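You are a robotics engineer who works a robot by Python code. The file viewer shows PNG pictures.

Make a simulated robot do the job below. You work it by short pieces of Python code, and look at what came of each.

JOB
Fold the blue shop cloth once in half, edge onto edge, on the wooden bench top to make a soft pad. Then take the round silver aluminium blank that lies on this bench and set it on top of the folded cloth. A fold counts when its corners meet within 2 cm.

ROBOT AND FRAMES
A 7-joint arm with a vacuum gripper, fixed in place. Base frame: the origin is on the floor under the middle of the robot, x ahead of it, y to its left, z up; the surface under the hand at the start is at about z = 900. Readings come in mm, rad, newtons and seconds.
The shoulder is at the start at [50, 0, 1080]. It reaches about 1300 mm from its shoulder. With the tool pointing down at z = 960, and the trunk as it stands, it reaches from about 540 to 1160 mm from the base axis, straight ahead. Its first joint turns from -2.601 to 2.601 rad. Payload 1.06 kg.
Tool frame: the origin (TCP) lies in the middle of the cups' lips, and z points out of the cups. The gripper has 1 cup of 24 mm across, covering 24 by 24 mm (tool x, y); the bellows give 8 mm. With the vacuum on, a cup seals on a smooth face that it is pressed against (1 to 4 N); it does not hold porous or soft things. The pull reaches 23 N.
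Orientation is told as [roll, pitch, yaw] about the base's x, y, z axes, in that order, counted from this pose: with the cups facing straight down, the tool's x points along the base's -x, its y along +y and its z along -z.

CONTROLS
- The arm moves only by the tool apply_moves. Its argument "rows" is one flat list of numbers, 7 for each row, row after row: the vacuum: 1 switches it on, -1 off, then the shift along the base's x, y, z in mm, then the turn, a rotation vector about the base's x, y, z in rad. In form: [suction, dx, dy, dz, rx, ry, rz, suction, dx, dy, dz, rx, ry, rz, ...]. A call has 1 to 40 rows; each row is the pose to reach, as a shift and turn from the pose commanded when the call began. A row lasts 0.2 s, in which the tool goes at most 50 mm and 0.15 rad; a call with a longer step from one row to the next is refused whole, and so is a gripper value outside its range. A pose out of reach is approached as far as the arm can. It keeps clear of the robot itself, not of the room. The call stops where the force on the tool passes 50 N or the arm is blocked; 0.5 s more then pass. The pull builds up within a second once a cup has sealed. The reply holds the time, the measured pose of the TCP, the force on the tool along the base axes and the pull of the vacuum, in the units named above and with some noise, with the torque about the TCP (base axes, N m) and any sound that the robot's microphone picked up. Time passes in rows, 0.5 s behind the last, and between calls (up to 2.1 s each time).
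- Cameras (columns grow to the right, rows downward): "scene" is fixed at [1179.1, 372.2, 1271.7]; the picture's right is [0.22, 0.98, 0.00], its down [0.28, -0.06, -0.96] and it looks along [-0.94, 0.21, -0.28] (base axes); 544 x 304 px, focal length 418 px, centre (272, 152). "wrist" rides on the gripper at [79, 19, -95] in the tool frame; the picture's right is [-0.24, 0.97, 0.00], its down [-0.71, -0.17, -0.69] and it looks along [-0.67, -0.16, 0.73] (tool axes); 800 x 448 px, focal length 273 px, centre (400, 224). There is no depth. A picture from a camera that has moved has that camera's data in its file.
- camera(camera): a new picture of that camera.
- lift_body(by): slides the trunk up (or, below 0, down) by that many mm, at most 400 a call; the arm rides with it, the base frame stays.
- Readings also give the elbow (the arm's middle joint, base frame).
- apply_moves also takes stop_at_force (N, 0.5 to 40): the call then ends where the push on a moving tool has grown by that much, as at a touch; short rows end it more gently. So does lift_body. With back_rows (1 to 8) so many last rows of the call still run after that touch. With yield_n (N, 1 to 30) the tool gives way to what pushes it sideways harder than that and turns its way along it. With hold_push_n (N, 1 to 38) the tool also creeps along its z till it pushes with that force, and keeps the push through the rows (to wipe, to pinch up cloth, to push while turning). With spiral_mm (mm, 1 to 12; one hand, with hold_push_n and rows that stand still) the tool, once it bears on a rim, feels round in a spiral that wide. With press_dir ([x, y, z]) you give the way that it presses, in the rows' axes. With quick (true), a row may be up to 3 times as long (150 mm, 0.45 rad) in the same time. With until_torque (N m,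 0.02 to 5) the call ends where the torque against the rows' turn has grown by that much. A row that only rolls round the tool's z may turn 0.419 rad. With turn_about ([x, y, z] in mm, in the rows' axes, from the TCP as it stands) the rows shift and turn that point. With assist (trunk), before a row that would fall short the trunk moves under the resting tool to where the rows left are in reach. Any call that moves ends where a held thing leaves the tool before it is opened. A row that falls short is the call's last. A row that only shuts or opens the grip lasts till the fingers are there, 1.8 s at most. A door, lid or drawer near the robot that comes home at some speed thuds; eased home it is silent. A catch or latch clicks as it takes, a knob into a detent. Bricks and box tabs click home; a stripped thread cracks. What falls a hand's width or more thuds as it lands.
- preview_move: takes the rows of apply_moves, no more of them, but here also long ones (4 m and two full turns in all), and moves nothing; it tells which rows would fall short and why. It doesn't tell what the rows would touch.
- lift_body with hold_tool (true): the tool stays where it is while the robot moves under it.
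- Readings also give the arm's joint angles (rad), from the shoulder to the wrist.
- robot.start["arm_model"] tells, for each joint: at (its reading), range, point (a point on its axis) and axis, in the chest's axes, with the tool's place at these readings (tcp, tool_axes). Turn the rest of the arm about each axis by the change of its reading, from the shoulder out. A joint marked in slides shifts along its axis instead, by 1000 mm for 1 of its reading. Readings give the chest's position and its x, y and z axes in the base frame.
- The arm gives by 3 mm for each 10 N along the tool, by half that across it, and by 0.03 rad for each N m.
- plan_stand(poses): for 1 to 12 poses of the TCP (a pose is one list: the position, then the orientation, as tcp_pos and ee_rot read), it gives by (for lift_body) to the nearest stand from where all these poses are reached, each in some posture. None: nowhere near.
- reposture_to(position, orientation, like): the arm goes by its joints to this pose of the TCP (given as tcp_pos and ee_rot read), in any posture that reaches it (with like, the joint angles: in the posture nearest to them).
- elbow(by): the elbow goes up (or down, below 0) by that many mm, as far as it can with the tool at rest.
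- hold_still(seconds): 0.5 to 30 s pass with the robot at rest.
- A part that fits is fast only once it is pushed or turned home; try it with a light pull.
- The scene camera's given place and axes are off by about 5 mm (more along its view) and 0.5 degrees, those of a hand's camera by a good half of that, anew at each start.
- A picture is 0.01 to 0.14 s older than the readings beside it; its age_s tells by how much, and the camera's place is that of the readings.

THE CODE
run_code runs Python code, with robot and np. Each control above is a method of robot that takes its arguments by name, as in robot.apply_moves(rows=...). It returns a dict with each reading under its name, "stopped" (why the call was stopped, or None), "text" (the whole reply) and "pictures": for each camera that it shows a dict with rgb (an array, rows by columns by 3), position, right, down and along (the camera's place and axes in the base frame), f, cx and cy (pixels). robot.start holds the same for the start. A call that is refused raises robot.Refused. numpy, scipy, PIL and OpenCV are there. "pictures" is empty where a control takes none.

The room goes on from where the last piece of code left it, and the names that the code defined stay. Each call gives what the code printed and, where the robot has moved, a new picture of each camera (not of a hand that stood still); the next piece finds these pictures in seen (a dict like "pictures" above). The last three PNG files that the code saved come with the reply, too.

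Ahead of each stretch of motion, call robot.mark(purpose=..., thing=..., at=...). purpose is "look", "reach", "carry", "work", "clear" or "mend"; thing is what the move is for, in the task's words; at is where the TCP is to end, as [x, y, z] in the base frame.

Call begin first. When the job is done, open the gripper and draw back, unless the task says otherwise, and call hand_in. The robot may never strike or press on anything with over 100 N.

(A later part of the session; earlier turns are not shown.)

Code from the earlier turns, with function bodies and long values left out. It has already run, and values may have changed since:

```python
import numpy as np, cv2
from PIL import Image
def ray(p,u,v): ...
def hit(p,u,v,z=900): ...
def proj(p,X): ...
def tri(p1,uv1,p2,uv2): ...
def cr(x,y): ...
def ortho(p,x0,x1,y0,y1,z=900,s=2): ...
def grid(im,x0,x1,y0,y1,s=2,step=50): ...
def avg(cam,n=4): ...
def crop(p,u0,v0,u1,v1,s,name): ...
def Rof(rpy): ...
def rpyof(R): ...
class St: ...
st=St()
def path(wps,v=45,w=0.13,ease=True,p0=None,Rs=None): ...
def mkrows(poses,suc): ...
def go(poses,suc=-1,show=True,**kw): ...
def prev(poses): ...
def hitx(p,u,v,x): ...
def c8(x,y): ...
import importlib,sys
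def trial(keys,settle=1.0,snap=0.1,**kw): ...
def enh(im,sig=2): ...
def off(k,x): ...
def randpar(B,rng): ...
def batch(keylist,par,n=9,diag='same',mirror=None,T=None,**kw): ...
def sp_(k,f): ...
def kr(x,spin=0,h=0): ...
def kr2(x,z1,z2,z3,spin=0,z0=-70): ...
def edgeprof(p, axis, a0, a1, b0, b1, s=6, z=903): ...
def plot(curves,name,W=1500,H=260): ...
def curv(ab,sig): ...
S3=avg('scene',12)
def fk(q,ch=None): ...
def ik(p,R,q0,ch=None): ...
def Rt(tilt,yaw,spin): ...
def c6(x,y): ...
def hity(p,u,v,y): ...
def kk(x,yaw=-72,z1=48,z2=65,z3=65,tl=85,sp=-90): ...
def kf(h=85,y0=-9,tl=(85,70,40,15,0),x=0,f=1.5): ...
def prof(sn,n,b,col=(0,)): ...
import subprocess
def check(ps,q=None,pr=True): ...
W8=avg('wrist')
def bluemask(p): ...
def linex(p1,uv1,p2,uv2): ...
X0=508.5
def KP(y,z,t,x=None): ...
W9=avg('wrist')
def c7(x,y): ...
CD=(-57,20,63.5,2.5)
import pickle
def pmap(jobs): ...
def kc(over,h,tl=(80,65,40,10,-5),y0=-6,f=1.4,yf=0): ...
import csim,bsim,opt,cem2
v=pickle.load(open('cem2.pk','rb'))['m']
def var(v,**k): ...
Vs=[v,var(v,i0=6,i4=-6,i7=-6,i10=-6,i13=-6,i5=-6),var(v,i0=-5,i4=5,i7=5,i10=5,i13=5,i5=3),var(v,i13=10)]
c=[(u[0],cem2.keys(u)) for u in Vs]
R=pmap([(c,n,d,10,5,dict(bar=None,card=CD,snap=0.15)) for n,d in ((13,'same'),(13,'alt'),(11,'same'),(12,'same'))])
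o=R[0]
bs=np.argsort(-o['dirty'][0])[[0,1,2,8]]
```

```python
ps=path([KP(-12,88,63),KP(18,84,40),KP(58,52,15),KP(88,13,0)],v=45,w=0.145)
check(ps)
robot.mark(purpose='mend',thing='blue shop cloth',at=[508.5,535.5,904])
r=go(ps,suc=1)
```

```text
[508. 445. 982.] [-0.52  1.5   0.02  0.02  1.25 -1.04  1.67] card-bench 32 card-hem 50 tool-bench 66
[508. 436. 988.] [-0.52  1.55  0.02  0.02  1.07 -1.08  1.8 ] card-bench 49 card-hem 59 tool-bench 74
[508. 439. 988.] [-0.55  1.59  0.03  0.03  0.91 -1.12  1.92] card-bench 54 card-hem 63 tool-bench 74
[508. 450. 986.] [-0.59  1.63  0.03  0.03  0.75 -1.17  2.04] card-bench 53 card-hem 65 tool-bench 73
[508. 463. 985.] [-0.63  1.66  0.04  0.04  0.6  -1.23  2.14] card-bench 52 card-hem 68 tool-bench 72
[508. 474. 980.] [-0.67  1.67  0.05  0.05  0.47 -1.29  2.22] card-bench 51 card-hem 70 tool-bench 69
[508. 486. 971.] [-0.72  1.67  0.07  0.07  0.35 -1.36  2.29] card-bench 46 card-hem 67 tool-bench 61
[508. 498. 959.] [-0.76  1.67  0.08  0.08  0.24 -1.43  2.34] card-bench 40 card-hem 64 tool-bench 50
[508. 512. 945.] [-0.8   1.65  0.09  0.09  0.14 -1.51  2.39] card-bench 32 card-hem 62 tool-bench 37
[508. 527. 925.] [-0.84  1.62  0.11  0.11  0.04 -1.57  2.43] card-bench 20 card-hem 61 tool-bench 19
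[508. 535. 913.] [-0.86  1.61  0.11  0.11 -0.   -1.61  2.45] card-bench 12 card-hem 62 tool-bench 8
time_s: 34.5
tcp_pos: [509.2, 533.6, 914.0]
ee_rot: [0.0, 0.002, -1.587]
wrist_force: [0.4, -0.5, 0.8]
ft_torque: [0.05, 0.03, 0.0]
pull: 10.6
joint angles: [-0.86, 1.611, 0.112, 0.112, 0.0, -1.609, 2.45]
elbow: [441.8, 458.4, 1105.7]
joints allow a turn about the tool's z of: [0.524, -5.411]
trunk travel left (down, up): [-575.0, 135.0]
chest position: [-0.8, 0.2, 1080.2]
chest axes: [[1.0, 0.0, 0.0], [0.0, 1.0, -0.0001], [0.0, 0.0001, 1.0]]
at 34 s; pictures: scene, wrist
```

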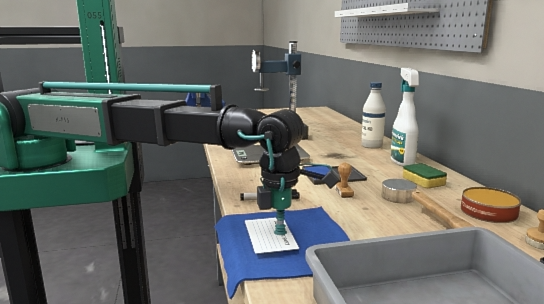

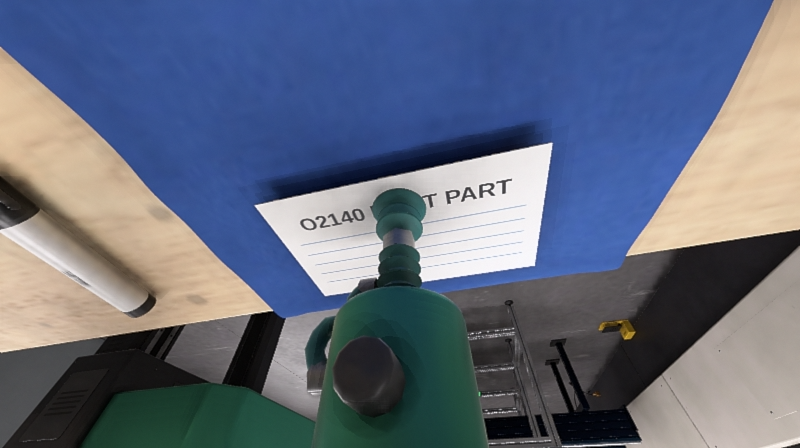

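```python
S10=avg('scene',4)
robot.mark(purpose='mend',thing='blue shop cloth',at=[508.5,507,902])
r=go([(np.array([508.5,535.5,z]),st.R) for z in (909,905.5,903,901.5)],suc=1,stop_at_force=3.5)
if r['wrist_force'][2]<7:
    r=go(path([((508.5,507,st.p[2]),None)],v=10),suc=1)
S11=avg('scene',4)
Image.fromarray(np.hstack([cv2.resize(p['rgb'][180:304,200:370],None,fx=5,fy=5,interpolation=cv2.INTER_CUBIC) for p in (S10,S11)])).save('a.png')
```

```text
time_s: 36.0
tcp_pos: [508.7, 535.2, 906.5]
ee_rot: [0.0, 0.0, -1.587]
wrist_force: [-0.4, 1.0, 1.0]
ft_torque: [-0.01, 0.01, -0.02]
pull: 10.8
joint angles: [-0.86, 1.599, 0.112, 0.112, 0.0, -1.599, 2.45]
elbow: [443.9, 458.0, 1097.2]
joints allow a turn about the tool's z of: [0.524, -5.411]
trunk travel left (down, up): [-575.0, 135.0]
chest position: [-0.9, 0.1, 1080.2]
chest axes: [[1.0, 0.0, 0.0001], [0.0, 1.0, 0.0], [-0.0001, 0.0, 1.0]]
stopped in row 4: the force on the tool changed by as much as was asked; the commanded pose now lies on the row's line, as far along as the tool got
time_s: 37.2
tcp_pos: [509.3, 507.0, 907.4]
ee_rot: [0.0, 0.0, -1.587]
wrist_force: [-0.7, 0.4, 1.3]
ft_torque: [-0.04, 0.04, -0.02]
pull: 11.0
joint angles: [-0.834, 1.599, 0.103, 0.103, 0.0, -1.599, 2.424]
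elbow: [440.7, 431.6, 1095.2]
joints allow a turn about the tool's z of: [0.524, -5.411]
trunk travel left (down, up): [-575.0, 135.0]
chest position: [-1.0, 0.2, 1080.2]
chest axes: [[1.0, 0.0, 0.0002], [0.0, 1.0, -0.0001], [-0.0002, 0.0001, 1.0]]
at 37 s; pictures: scene, wrist, a.png
```

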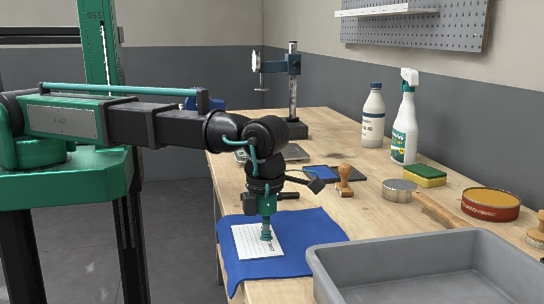

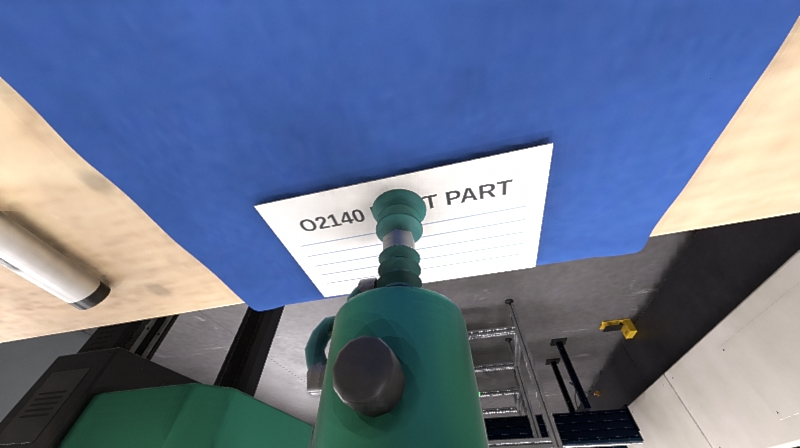

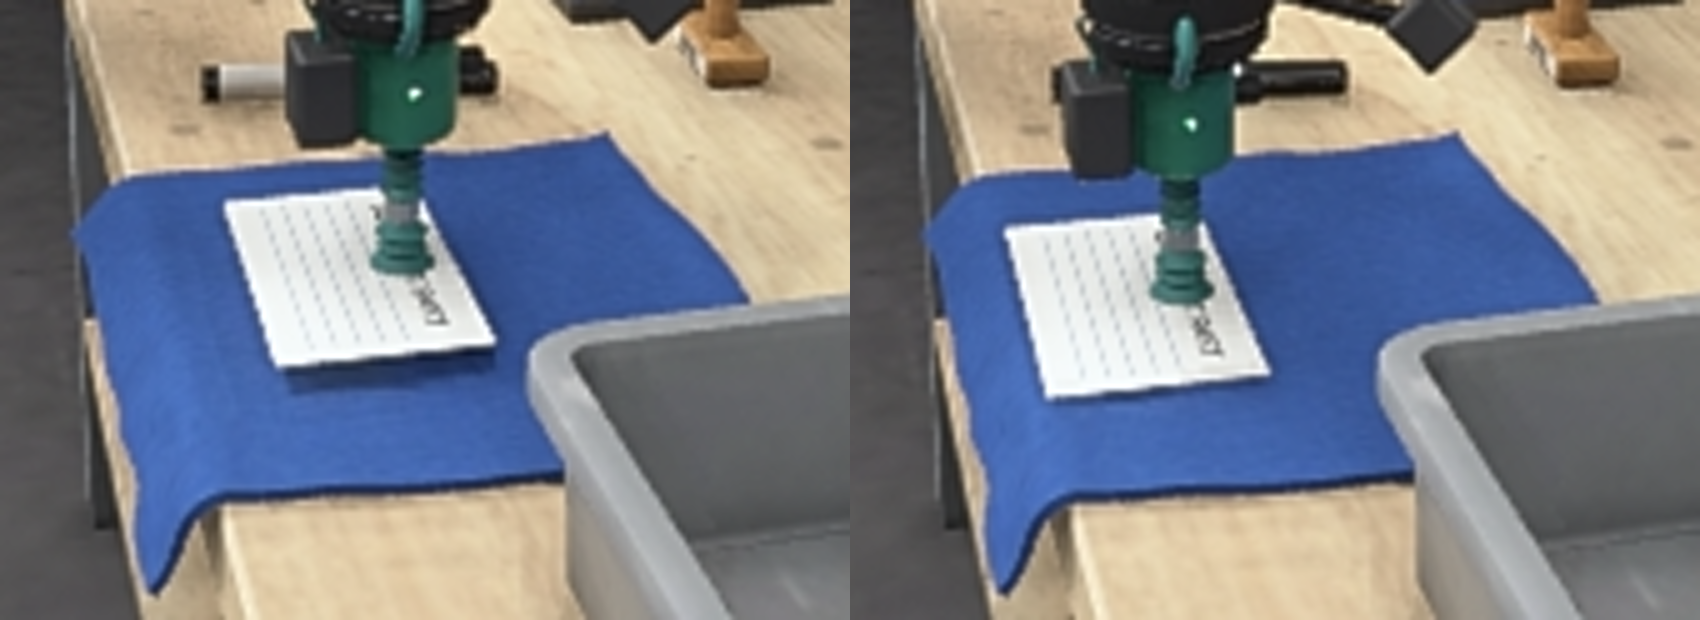

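```python
robot.mark(purpose='mend',thing='blue shop cloth',at=[508.5,481,904])
p0=st.p.copy();R_=st.R
rows=[(p0,R_)]*3+[(p0+[0,-d,0],R_) for d in (4,10,16,22,26)]+[(p0+[0,-26,0],R_)]*3
r=go(rows,suc=1,hold_push_n=6)
S12=avg('scene',4)
Image.fromarray(np.hstack([cv2.resize(p['rgb'][180:304,200:370],None,fx=5,fy=5,interpolation=cv2.INTER_CUBIC) for p in (S11,S12)])).save('a.png')
```

```text
time_s: 39.6
tcp_pos: [508.9, 480.8, 903.5]
ee_rot: [0.002, -0.003, -1.589]
wrist_force: [-0.8, 0.8, 4.5]
mean force: [-0.1, 1.81, 4.92]
ft_torque: [-0.03, -0.03, -0.04]
pull: 10.8
joint angles: [-0.808, 1.597, 0.093, 0.093, -0.002, -1.597, 2.398]
elbow: [442.1, 407.6, 1094.2]
joints allow a turn about the tool's z of: [0.524, -5.411]
trunk travel left (down, up): [-575.0, 135.0]
chest position: [-1.1, 0.1, 1080.2]
chest axes: [[1.0, 0.0, 0.0003], [0.0, 1.0, 0.0], [-0.0003, 0.0, 1.0]]
at 40 s; pictures: scene, wrist, a.png
```

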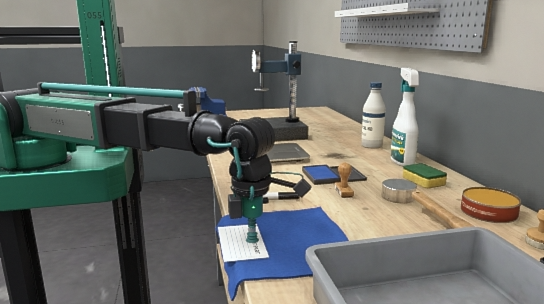

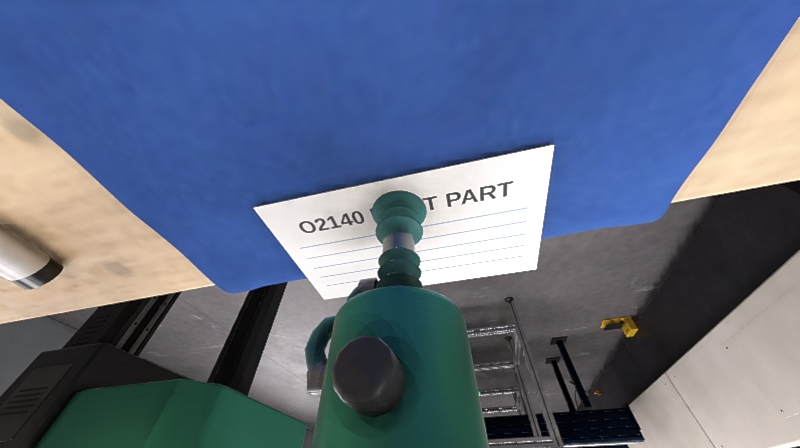

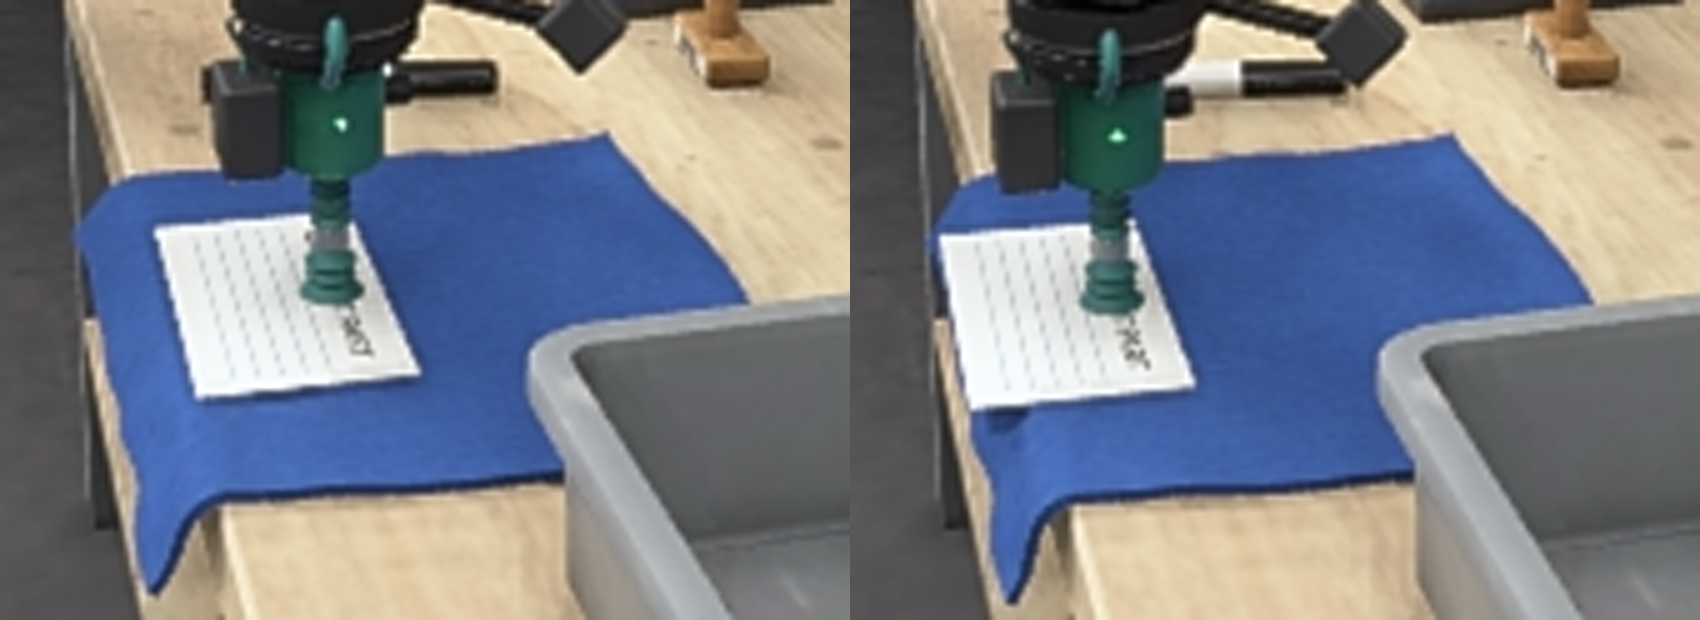

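```python
s=open('opt.py').read()
s=s.replace("mu_k=u(.35,1.0)","mu_k=u(.34,.52)").replace("mu_t=u(.35,.7)","mu_t=u(.36,.52)").replace("mu_b=u(.4,1.1)","mu_b=u(.4,.8)").replace("mu_c=u(.7,1.4)","mu_c=u(.6,1.3)")
open('opt.py','w').write(s)
s=open('bsim.py').read().replace("rad=F(1.5)","rad=F(2.5)").replace("v=np.zeros_like(x)\n","v=np.zeros_like(x);x[2]+=1\n").replace("m=dist<7.5","m=dist<8.5");open('bsim.py','w').write(s)
s=open('cem2.py').read().replace("CD=(-57,20,63.5,2.5)","CD=(-57,20,63.5,3.0)").replace("X[...,2]-4)","X[...,2]-8)");open('cem2.py','w').write(s)
CD=(-57,20,63.5,3.0)
S=pickle.load(open('cem2.pk','rb'));S['s']=np.maximum(S['s'],np.array([5,6,6,7,8,7,8,8,7,9,9,7,9,10,.2]));S['m'][11]=32;pickle.dump(S,open('cem2.pk','wb'))
o=subprocess.run([sys.executable,'cem2.py','220'],capture_output=True,text=True);print(o.stdout,o.stderr[-1500:])
```

```text
12 0.27 0.27 [(6, 4), (4, 3), (6, 5)] [61.9, 1.5, 45.2, 64.1, 50.1, 70.3, 46.8, 84.9, 43.0, 20.2, 100.8, 33.4, -2.5, 150.6, 1.2] 78
13 0.46 0.15 [(4, 0), (4, 1), (6, 6)] [61.8, 1.0, 41.1, 61.7, 51.2, 71.3, 45.3, 83.3, 44.1, 20.4, 97.4, 31.1, 0.8, 145.2, 1.3] 156
14 0.35 0.35 [(7, 1), (4, 2), (5, 5)] [62.7, -0.8, 42.0, 62.6, 51.2, 71.6, 45.9, 79.9, 46.4, 21.1, 97.4, 31.3, 3.4, 144.2, 1.3] 232
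at 40 s; pictures: none, as the robot has not moved
```

```python
o=subprocess.run([sys.executable,'cem2.py','220'],capture_output=True,text=True);print(o.stdout,o.stderr[-1500:])
```

```text
15 0.26 0.25 [(7, 3), (4, 1), (6, 6)] [63.3, -2.2, 41.8, 61.1, 49.5, 71.8, 46.3, 74.1, 50.2, 22.7, 98.5, 30.8, 3.4, 150.4, 1.3] 79
16 0.31 0.31 [(7, 3), (3, 2), (6, 5)] [61.1, -4.1, 41.9, 61.4, 49.5, 69.5, 46.4, 74.8, 47.7, 20.7, 102.4, 30.9, 3.4, 153.4, 1.3] 169
17 0.41 0.19 [(6, 2), (4, 2), (5, 5)] [63.2, -4.6, 40.5, 58.9, 43.0, 70.6, 45.2, 70.2, 46.7, 20.1, 96.3, 31.7, -0.4, 155.5, 1.4] 246
at 40 s; pictures: none, as the robot has not moved
```

```python
o=subprocess.run([sys.executable,'cem2.py','220'],capture_output=True,text=True);print(o.stdout,o.stderr[-1500:])
```

```text
18 0.31 0.18 [(7, 4), (3, 2), (6, 4)] [63.2, -1.9, 37.7, 57.9, 45.0, 67.0, 44.5, 74.3, 47.8, 19.2, 96.0, 33.5, -0.7, 156.2, 1.4] 82
19 0.24 0.17 [(7, 6), (3, 2), (6, 5)] [62.6, -1.6, 38.1, 57.5, 43.7, 66.3, 43.7, 72.8, 46.6, 19.1, 96.4, 36.6, -2.9, 158.9, 1.4] 174
20 0.23 0.21 [(7, 4), (4, 3), (6, 5)] [62.9, -2.2, 36.6, 59.1, 42.2, 66.7, 43.3, 73.4, 46.9, 20.0, 92.7, 33.3, -1.5, 158.5, 1.3] 265
at 40 s; pictures: none, as the robot has not moved
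```

```python
print('handle',tri(W8,(612,186),W9,(480+590/7,170+795/7)))
Rd=Rt(0,-1,-90)
robot.mark(purpose='mend',thing='card (folding board for the blue shop cloth)',at=[508.5,575,906.5])
ps=path([((508.5,490,913),Rd),((508.5,565,913),Rd),((508.5,575,906.5),Rd)],v=35)
r=go(ps+[ps[-1]],suc=1,show=False)
r=go([ps[-1]],suc=-1)
if r['pull']>2: r=robot.hold_still(seconds=0.5);print(r['pull'])
robot.mark(purpose='mend',thing='blue shop cloth',at=[508.5,464.5,901.5])
ps=path([((508.5,570,917),Rd),((508.5,498,917),Rd),((508.5,492,909),Rd)],v=35)+[(np.array([508.5,492,z]),Rd) for z in (903.5,901.3,901.3)]+[(np.array([508.5,492-d,901.3]),Rd) for d in (4,13,22,27.5,27.5)]
r=go(ps,suc=-1)
S13=avg('scene',6);W13=avg('wrist')
crop(S13,190,170,370,304,8,'a.png')
```

```text
handle (array([626.29, 463.27, 804.37]), np.float64(3.802567320134827))
time_s: 41.6
tcp_pos: [508.5, 575.7, 905.3]
ee_rot: [0.002, -0.001, -1.589]
wrist_force: [-0.3, -0.3, 1.5]
mean force: [0.2, -0.2, 1.48]
ft_torque: [-0.01, -0.02, 0.03]
pull: 0.1
joint angles: [-0.899, 1.595, 0.127, 0.127, -0.002, -1.595, 2.487]
elbow: [446.8, 496.8, 1098.6]
joints allow a turn about the tool's z of: [0.524, -5.411]
trunk travel left (down, up): [-575.0, 135.0]
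chest position: [-0.9, 0.2, 1080.2]
chest axes: [[1.0, 0.0001, 0.0001], [-0.0001, 1.0, -0.0001], [-0.0001, 0.0001, 1.0]]
time_s: 44.2
tcp_pos: [509.7, 464.1, 900.8]
ee_rot: [0.002, -0.001, -1.589]
wrist_force: [0.0, 1.1, 2.7]
ft_torque: [-0.02, -0.01, -0.04]
pull: 0.2
joint angles: [-0.791, 1.592, 0.087, 0.087, 0.0, -1.592, 2.381]
elbow: [436.0, 390.3, 1090.0]
joints allow a turn about the tool's z of: [0.524, -5.236]
trunk travel left (down, up): [-575.0, 135.0]
chest position: [-1.0, 0.2, 1080.2]
chest axes: [[1.0, 0.0001, 0.0002], [-0.0001, 1.0, -0.0001], [-0.0002, 0.0001, 1.0]]
at 46 s; pictures: scene, wrist, a.png
```

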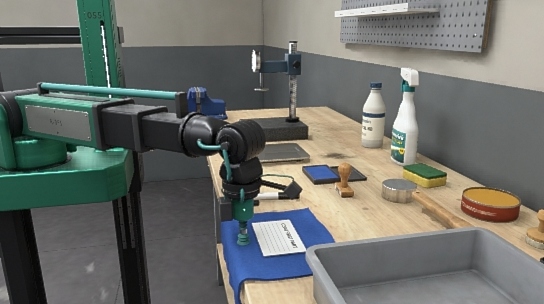

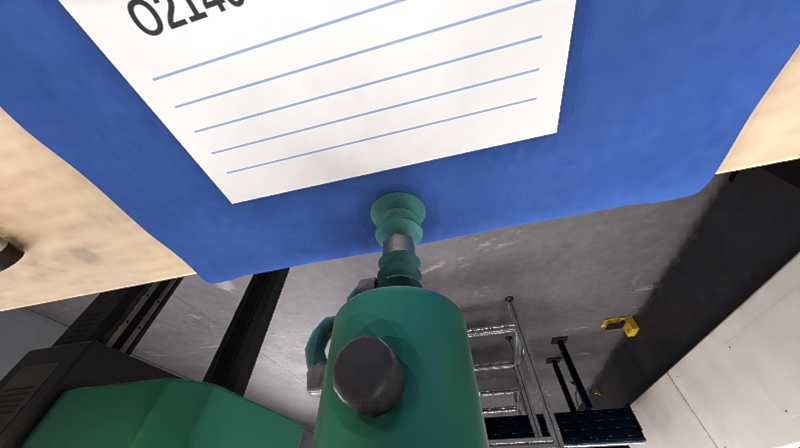

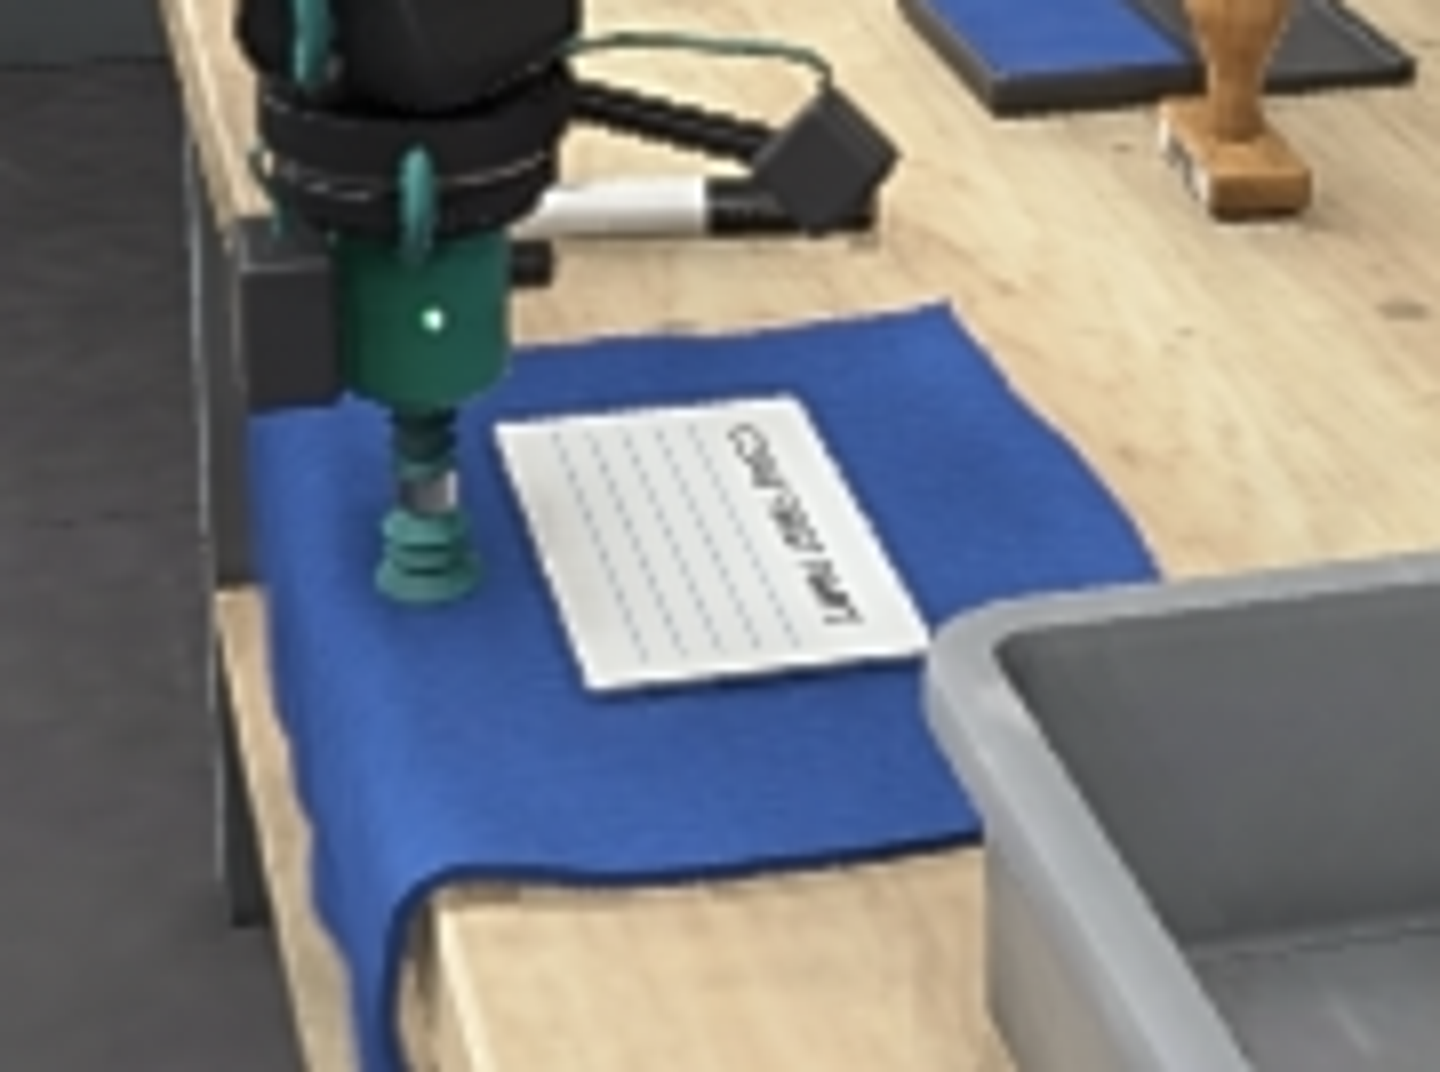

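```python
a=hit(W13,232,204,906.5);b=hit(W13,557,132.5,906.5);print(a,b,np.linalg.norm(a-b))
print('D',hit(S13,*c8(948,302),903),hit(S3,*c8(1052,293),903))
for q in [(600,878),(520,872),(450,873),(415,895),(395,935),(390,1000),(398,1068)]: print(hitx(S13,c8(*q)[0]-2.3,c8(*q)[1]+2.3,628))
u=(b-a)/np.linalg.norm(b-a);nrm=np.array([-u[1],u[0],0]);g=(a+b)/2+nrm*56.8;yaw=np.degrees(np.arctan2(u[1],u[0]));print(g,yaw)
Rg=Rt(0,yaw,-90)
robot.mark(purpose='reach',thing='card (folding board for the blue shop cloth)',at=[g[0],g[1],905])
ps=[(st.p+[0,0,8],Rd)]+path([((508.5,480,918),Rd),((g[0],g[1]-4,917),Rg),((g[0],g[1],911),Rg)],v=35,p0=st.p+[0,0,8])
r=go(ps,suc=-1,show=False)
r=go([(np.array([g[0],g[1],z]),Rg) for z in (907.5,904.5,903.3,903.3)],suc=1)
```

```text
[443.34 491.42 906.5 ] [569.49 490.3  906.5 ] 126.14919156033392
D [387.24 628.24 903.  ] [387.67 657.51 903.  ]
[628.   479.65 897.58]
[628.   464.05 901.16]
[628.   450.54 902.9 ]
[628.   443.74 899.08]
[628.   439.7  890.89]
[628.   438.4  876.68]
[628.   439.57 861.22]
[506.92 547.66 906.5 ] -0.5099305854326716
time_s: 48.1
tcp_pos: [507.3, 546.9, 904.7]
ee_rot: [0.001, -0.005, -1.58]
wrist_force: [-0.9, 0.0, 5.7]
ft_torque: [-0.08, 0.02, -0.01]
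pull: 10.8
joint angles: [-0.876, 1.595, 0.117, 0.117, -0.003, -1.597, 2.457]
elbow: [443.2, 471.4, 1096.3]
joints allow a turn about the tool's z of: [0.524, -5.411]
trunk travel left (down, up): [-575.0, 135.0]
chest position: [-1.1, 0.0, 1080.3]
chest axes: [[1.0, 0.0001, 0.0003], [-0.0001, 1.0, 0.0001], [-0.0003, -0.0001, 1.0]]
at 48 s; pictures: scene, wrist
```

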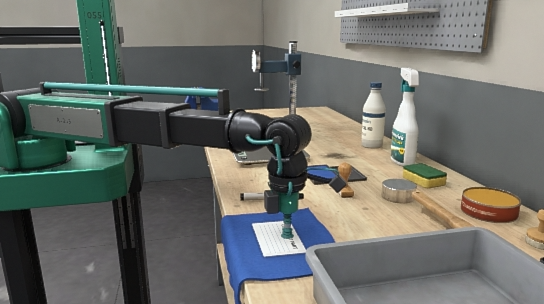

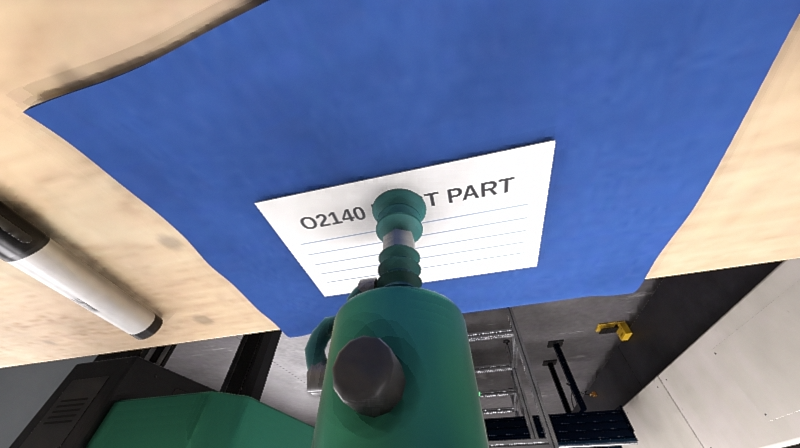

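```python
print('handle line',linex(W8,(500+490/7,100+690/7),W9,(480+400/7,170+845/7)),linex(W8,(500+350/7,100+735/7),W9,(480+300/7,170+868/7)))
W14=avg('wrist');r=st.last;Pt=np.array(r['tcp_pos']);Rm=Rof(r['ee_rot'])
for uv in ((254.5,203),(555,139.5),(537,267),(325,296.5)): print((hit(W14,*uv,Pt[2])-Pt)@Rm)
print('D',hit(W14,24,110,905))
sys.path.insert(0,'.');import csim,bsim,opt,cem2
def K3(dy=0,dz=0,ye=158,slow=1,pause=0):
    K=[(0,0,0,-100,82,0,-90),(0.3,0,-1,-70,82,0,-90),(0.55,0,-9,-61,82,0,-90),(1.05,0,-9,3,80,0,-90),(1.5,0,-2,37,59,0,-90),(1.9,0,42+dy,67+dz,43,0,-90)]
    if pause:K+=[(1.9+pause,0,42+dy,67+dz,43,0,-90)]
    t=K[-1][0];K+=[(t+.45*slow,0,73+dy,47+dz*.7,20,0,-90),(t+.9*slow,0,94+dy,33,-1,0,-90),(t+1.25*slow,0,ye,43,-12,0,-90),(t+1.6*slow,0,ye,80,-12,0,-90)]
    return K
c=[(63,k) for k in (K3(),K3(pause=.5),K3(pause=.5,slow=2),K3(0,6,pause=.5),K3(0,-6,pause=.5),K3(8,0,pause=.5))]
R=pmap([(c,n,d,8,6,dict(bar=None,card=CD,snap=0.15)) for n,d in ((13,'same'),(13,'alt'),(11,'same'),(12,'same'))])
for o in R: print(np.c_[o['dirty'],o['ey']].round().astype(int))
print(R[0]['par']['mu_k'],R[0]['par']['kb'])
o=R[0];Image.fromarray(np.vstack([np.hstack([prof(o['sn'],13,8+b+3*j) for b in (0,1,2)]) for j in (0,1)])).save('f8.png')
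```

```text
handle line [458.97 805.41] [458.16 804.08]
[ 21.5  -62.02  -0.17]
[21.84 61.36 -0.05]
[-55.7   62.55   0.34]
[-55.55 -63.68   0.21]
D [395.15 623.18 905.  ]
[[ 1  1  0  1 20  2 22  0  0  0 40  0 54  0 65  0]
 [ 1  1  1  1  2  1  2  0  0  0 40  0 80  0 80  0]
 [61  1  1  0  2  1  2  0  9  0 40  0 80  0 80  0]
 [89  1  2  1  2  2  1 81 14  0 58  0 80  0 80 -2]
 [ 2  1  1  1  2  1  1  1  0  0 40  0 80  0 80  0]
 [ 1  0  1  1  2  2  2  0  0  0 40  0 80  0 80  0]]
[[  0   0   1   0   0   1   0   1   0   0  40   0   0  40   0   0]
 [  0   0   0   0   0   1   1   0   0   0  40   0  80  80  80   0]
 [  0   1   0   0   0   1   1   0   0   0  40   0  80  80  80   0]
 [  0   0  23   0   1   1  22   0   0   0  61   0  80 120  59   0]
 [  0   0  40   0   0   0   1   0   0   0  80   0   0  80  40   0]
 [  0   1   0   0   0  24   1   1   0   1   0   0  40  72  40   0]]
[[ 1  2  1 48  0  1  1  0  0  0  0 96 48  0 48  0]
 [ 1 25  1  1  1  1  0  0  0 25  0 48 96  0 48 48]
 [ 0 25  1  1  1  1  0  0  0 25  0 48 96  0 48 48]
 [ 1  0  1  1  1  1  0  1  0 48  0 48 48  0 48 48]
 [ 1  0  1  1  0  1  1  1  0 48  0 48 48  0 48 48]
 [ 0 48  1 48  0  1  1  0  0 96  0 96 48  0 48 48]]
[[  1  25   1  44   1   1   1   2 -22   5  22  65  66  22  65  22]
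 [  0  24   1  23   2   1   1   1  22  45  22  43  66  22  66  65]
 [  1  24   1  18   2   1   1   1  22  45  22  54  66  22  66  65]
 [  1   0   0  23   2   2   1   1  22  65  65  48  66  22  65  66]
 [  1  66   1   0   1   0   1   1 -22  33  22  22  66  22  66  65]
 [ 91  28   1   1   2   1   2   1  31  31  21  22  65  22  65  66]]
[0.36 0.4  0.43 0.49 0.45 0.45 0.38 0.52] [0.9  0.84 0.66 0.73 1.1  1.24 1.34 0.96]
at 48 s; pictures: f8.png
```

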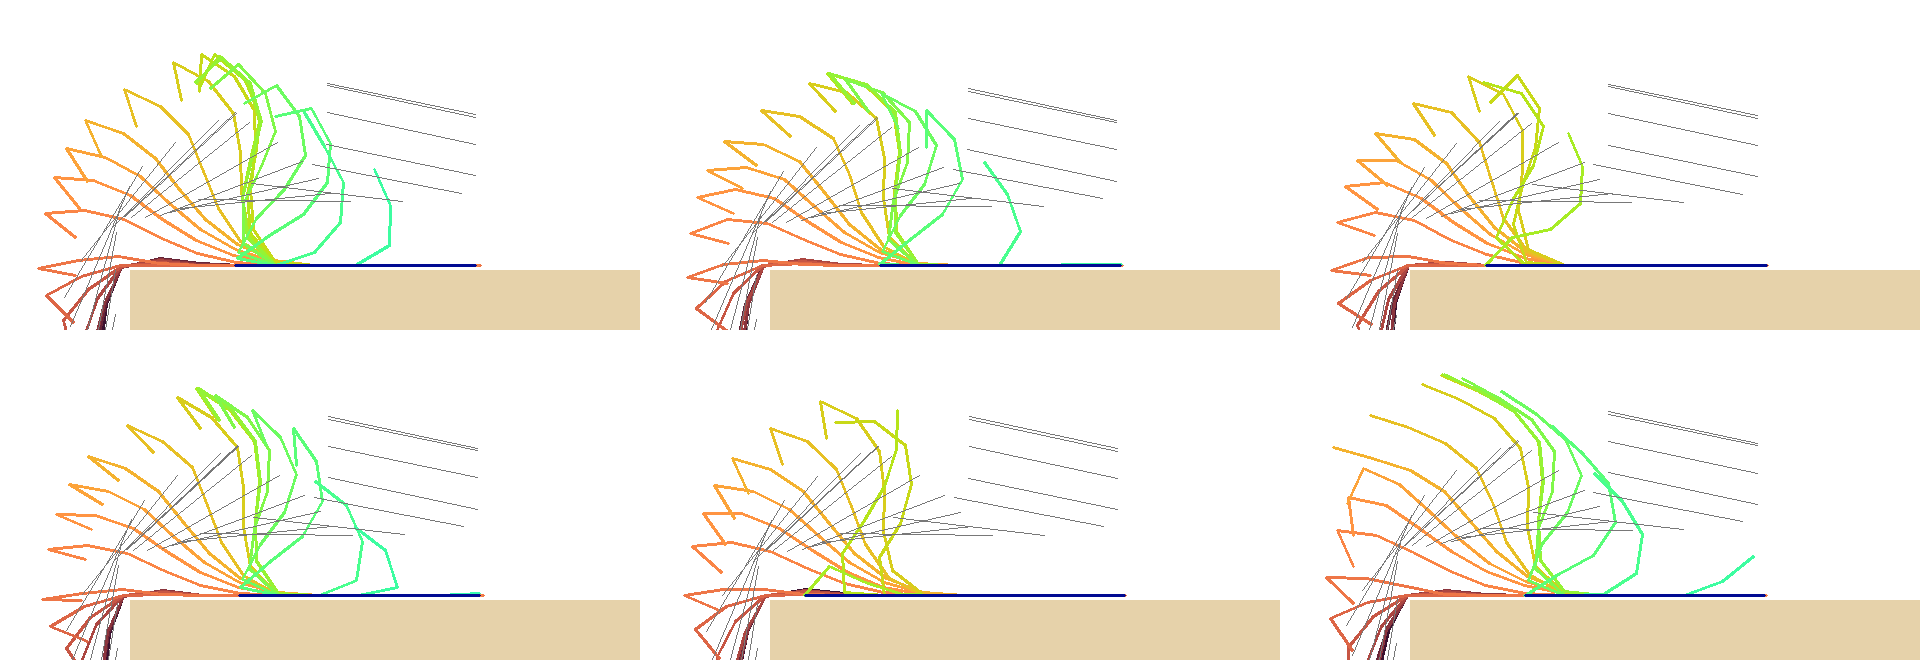

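```python
def KP(y,z,t,x=None,yaw=-0.5): return (np.array([X0 if x is None else x,446.5+y+0.5,900.+z]),Rt(t,yaw,-90))
ps=[(st.p+[0,0,10],st.R)]+path([KP(85,32,3),KP(25,62,22),KP(-35,35,48),KP(-50,-35,68),KP(-42,-90,75),KP(-24,-102,75),KP(-6,-102,75)],v=42,w=0.145,p0=st.p+[0,0,10])
check(ps);prev(ps)
robot.mark(purpose='reach',thing='blue shop cloth',at=list(ps[-1][0]))
r=go(ps,suc=1)
S15=avg('scene',4);W15=avg('wrist')
```

```text
[507. 548. 913.] [-0.87  1.61  0.12  0.12 -0.   -1.61  2.45] card-bench 12 card-hem 74 tool-bench 8
[508. 535. 929.] [-0.85  1.63  0.11  0.11  0.03 -1.6   2.43] card-bench 26 card-hem 71 tool-bench 24
[508. 508. 949.] [-0.8   1.66  0.09  0.09  0.12 -1.53  2.38] card-bench 37 card-hem 65 tool-bench 41
[508. 482. 960.] [-0.74  1.67  0.07  0.07  0.23 -1.45  2.32] card-bench 45 card-hem 64 tool-bench 52
[508. 460. 961.] [-0.68  1.66  0.06  0.06  0.36 -1.37  2.24] card-bench 48 card-hem 59 tool-bench 51
[508. 438. 954.] [-0.62  1.63  0.04  0.04  0.5  -1.28  2.14] card-bench 49 card-hem 54 tool-bench 47
[508. 420. 944.] [-0.56  1.58  0.03  0.03  0.66 -1.2   2.02] card-bench 49 card-hem 50 tool-bench 47
[508. 409. 930.] [-0.52  1.52  0.02  0.02  0.83 -1.14  1.88] card-bench 47 card-hem 44 tool-bench 45
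[508. 401. 903.] [-0.48  1.42  0.02  0.02  1.03 -1.08  1.7 ] card-bench 40 card-hem 32 tool-bench 41
[508. 397. 870.] [-0.45  1.31  0.02  0.02  1.25 -1.06  1.49] card-bench 41 card-hem 21 tool-bench 45
[508. 400. 830.] [-0.44  1.21  0.03  0.03  1.41 -1.05  1.32] card-bench 39 card-hem 34 tool-bench 43
[508. 421. 798.] [-0.47  1.15  0.04  0.04  1.51 -1.03  1.23] card-bench 20 card-hem 61 tool-bench 44
[508. 441. 798.] [-0.51  1.15  0.05  0.05  1.52 -1.    1.24] card-bench -1 card-hem 65 tool-bench 25
every row is in reach
time_s: 51.0
tcp_pos: [508.5, 442.8, 796.6]
ee_rot: [0.018, 1.304, -1.566]
wrist_force: [-0.3, 0.6, 0.4]
ft_torque: [-0.05, 0.01, -0.06]
pull: 11.4
joint angles: [-0.513, 1.152, 0.045, 0.045, 1.518, -0.99, 1.236]
elbow: [429.7, 212.0, 889.0]
joints allow a turn about the tool's z of: [1.745, -4.189]
trunk travel left (down, up): [-575.0, 135.0]
chest position: [-0.8, 0.2, 1080.2]
chest axes: [[1.0, 0.0, 0.0], [0.0, 1.0, -0.0001], [0.0, 0.0001, 1.0]]
at 51 s; pictures: scene, wrist
```

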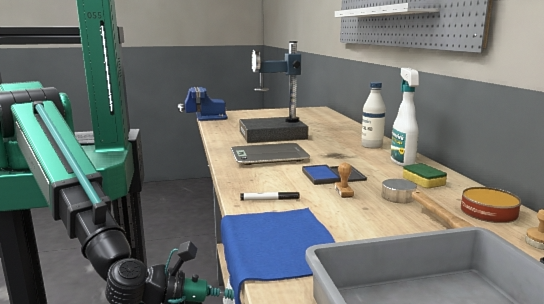

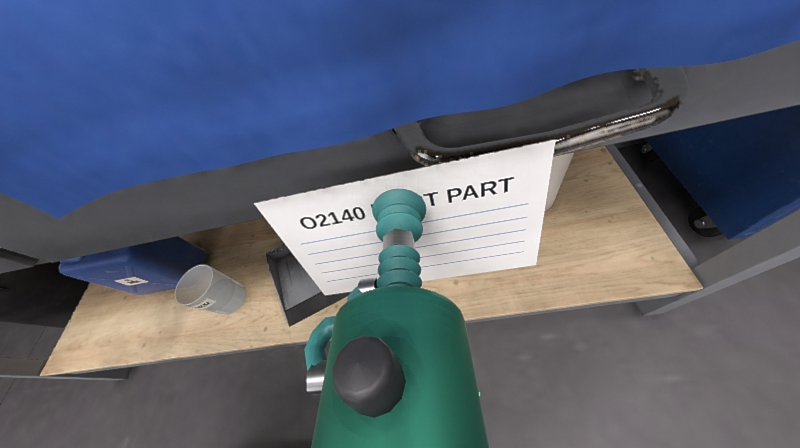

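```python
print('A',[hitx(W15,58,218,x) for x in (388,392)])
for uv in ((255,160),(400,124),(550,91)):
    print(uv,[hity(W15,*uv,y) for y in (432,437,442)])
print('A scene',[hitx(S15,*uv,390) for uv in ((221,231),)])
crop(S15,195,200,275,304,10,'a.png');crop(W15,0,60,400,260,4,'b.png')
```

```text
A [array([388.  , 435.95, 843.09]), array([392.  , 434.08, 844.68])]
(255, 160) [array([476.36, 432.  , 850.68]), array([472.28, 437.  , 846.79]), array([468.2, 442. , 842.9])]
(400, 124) [array([519.69, 432.  , 851.  ]), array([519.18, 437.  , 847.14]), array([518.66, 442.  , 843.28])]
(550, 91) [array([557.54, 432.  , 850.08]), array([560.14, 437.  , 846.14]), array([562.75, 442.  , 842.2 ])]
A scene [array([390.  , 439.77, 868.97])]
at 51 s; pictures: a.png, b.png
```

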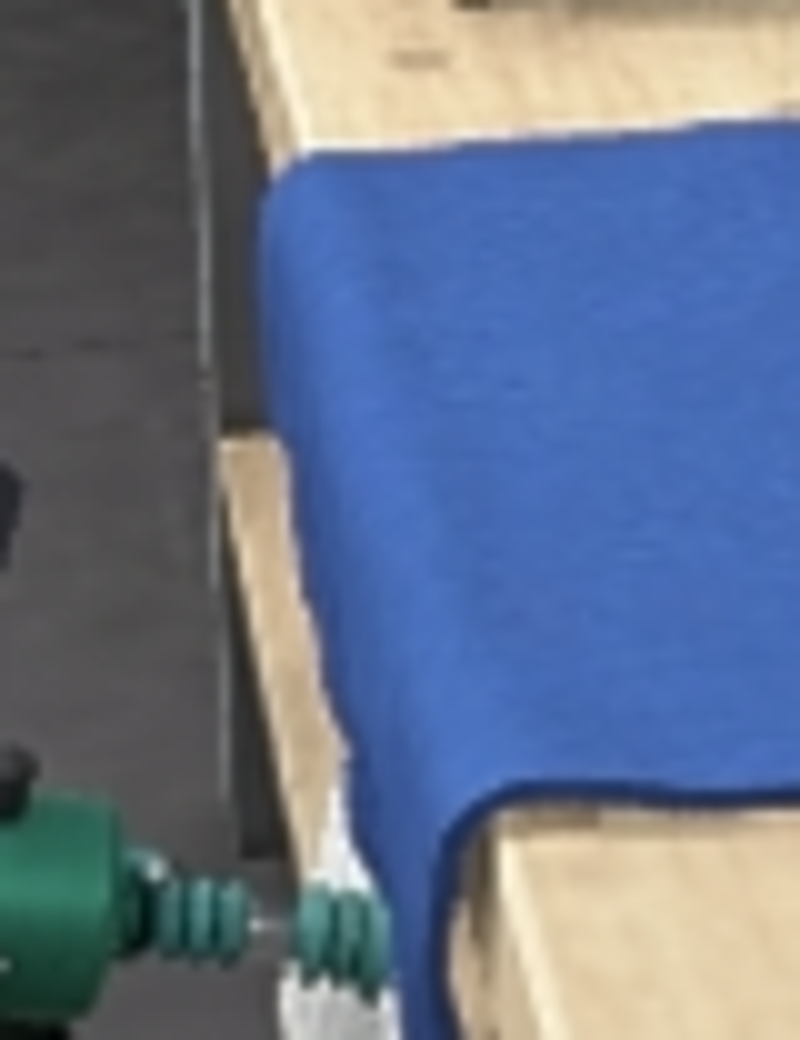

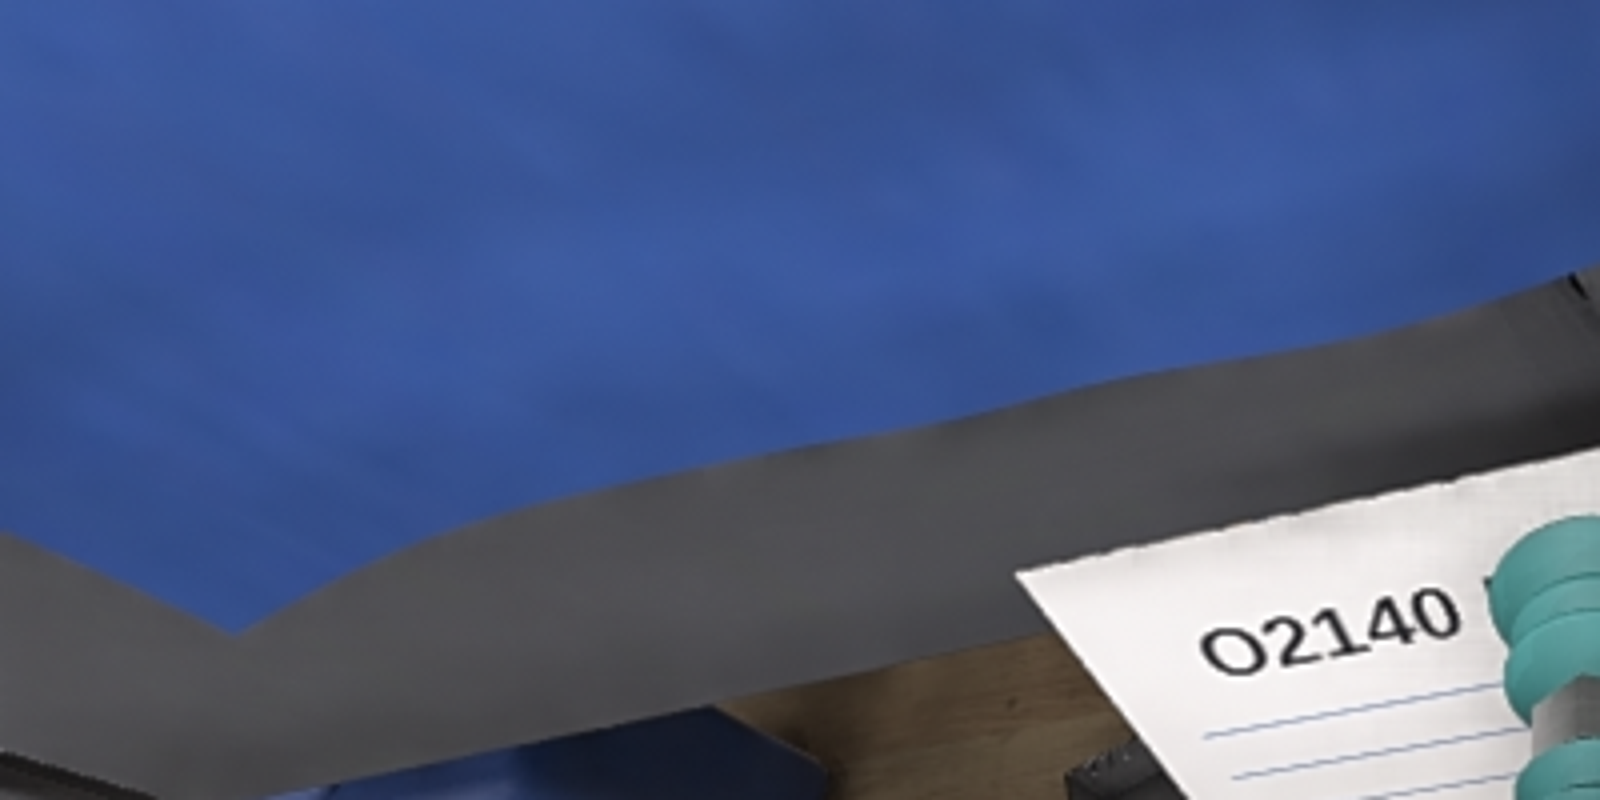

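```python
sys.path.insert(0,'.');import csim,bsim,opt,cem2
CD=(-55.6,21.6,63.5,3.0)
pre_s=[(0,-5,-103,75),(0.4,-6,-72,77),(0.6,-8.5,-66,78),(0.8,-12,-60,79),(1.2,-10.5,-18,80),(1.4,-8.5,3,78),(1.8,-2,37,59)]
pre_w=[(0,-5,-103,75),(0.4,-6,-72,77),(0.6,-12,-65,80),(0.9,-32,-55,84),(1.2,-42,-36,86),(1.5,-30,-12,86),(1.75,-11,5,78),(2.1,-2,37,59)]
def post(dy=0,dz=0,pause=0,f=1,ye=158):
    K=[(0.4,42+dy,67+dz,43),(0.85,73+dy,47+dz*.7,20),(1.3,94+dy,33,-1),(1.65,ye,43,-12),(2.0,ye,80,-12)]
    return ([(pause,-2,37,59)] if pause else [])+[(pause+k[0]/f,*k[1:]) for k in K]
def join(a,b): return [(k[0],0,k[1],k[2],k[3],0,-90) for k in a+[(a[-1][0]+k[0],*k[1:]) for k in b]]
c=[(60.5,join(a,b)) for a in (pre_s,pre_w) for b in (post(pause=.4),post(8,0,pause=.4),post(8,6,pause=.4))]
R=pmap([(c,n,d,12,7,dict(bar=None,card=CD,snap=0.15)) for n,d in ((13,'same'),(13,'alt'),(11,'same'),(12,'same'))])
for o in R: print(np.c_[o['dirty'],o['ey']].round().astype(int))
o=R[0];Image.fromarray(np.vstack([np.hstack([prof(o['sn'],13,b+36*j) for b in (0,1,2)]) for j in (0,1)])).save('f8.png')
```

```text
[[ 23   0   3   0   1   3   1  84   1  81   1   1  60  40  80  40   0  80
    0   6   0 -33  80  40]
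 [  2   1  23   1   1   2  85  80  79  81   2   1  40   0  63  40   0  80
    7  -1  16 -33  80  40]
 [  1   1  23  83   1   3   1  79  80  81   2  80  40  40  64   0   0  40
    0  -1  16 -33  80  -3]
 [  2   1  24   2  78   2  89   2  60   3   3   2  40   0  60   0  -4  80
   42  40  10  80  80  40]
 [  2   1   3   0  72   3  93   2   1  22  22   4  40   0  40   0  -1  40
   16  40   0  62  65  40]
 [  2   0   3   1  72   3  92   1   1  22  21   3  40   0  40   0   7  40
   16  40   0  62  66  40]]
[[  0   0   1   0   0   0   0   0  80   0   0   0  40  40  40  40  40 120
   80  40  55 120  40  40]
 [  0   0   1   1   0   0   1   0  80   0   0   0  40   0  40  40   0 120
   40  40  55 120  40  40]
 [  0  40   1   2   1   0   1   0  80   0   0   0  40  80  40   0  40 120
   80  40  56 120  40  40]
 [  0   1   1   0   1   1   0   0   0   0   0   1  40  40  40   0  40  80
   80  40   0  40  40   0]
 [  0   0   1   0   0   1   1   0   0   0   0   0   0   0  40   0  40  40
   40   0   0  40  40   0]
 [  0   0   0   0   1   1   0   0  80   1   0   0   0   0  40   0  80  40
   80   0  15  40  40   0]]
[[48 48  1  1  1  0 48  2  0  1  0  1 96 96 47  0  0 48  7 48  0 48 48  0]
 [ 0 24  0  0  1  0 72  1  0  1  1  1  0 48  0  0  0  0 13  0  0 48 48  0]
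 [ 0  1  2  0  1  1 72  2  0  1  2  1  0  0  0  0  0  0 13  0  0 48 48  0]
 [ 0  1  1  1  1  0  1  0  2  2  1  1 48 48  0  0  0 48  0  0  0  0 48  0]
 [ 1  0  1  1  1  0  1  1  2  1  0  1 48  0  0  0  0  0  0  0  0  0 48  0]
 [ 1  1  1  1  1  1  1  1 83  1  1  1 47  0  0  0  0  0  0  0  6  0 48  0]]
[[ 23   1   2   1   1   3   0  19  44   2   0   1  48  22  65  22  22  65
   22  35  27  66  22  22]
 [  0   1   2   0  45  25   1   0  11   2   0   0  22  22  66  22 -16  42
   22  22 -13  22  22  22]
 [  1  22   2   0  45  23   0   1   1  26   2   0  22  -3  65  22 -16  47
   22  22 -22  37  22  22]
 [  1   0   1   0   0   3   1  18   1   2   1   0  22  22  22  22  22  65
   22  34 -21  66  22  22]
 [  0   0   1   0  45  25   2   1  66   2   0   1  22  22  22  22 -16  44
   22  22 -11  22  22  22]
 [  0   0   1   1  44  21   1   1  62  25   1   1  22  22  22  21 -16  50
  -21  22   1  37  22  22]]
at 51 s; pictures: f8.png
```

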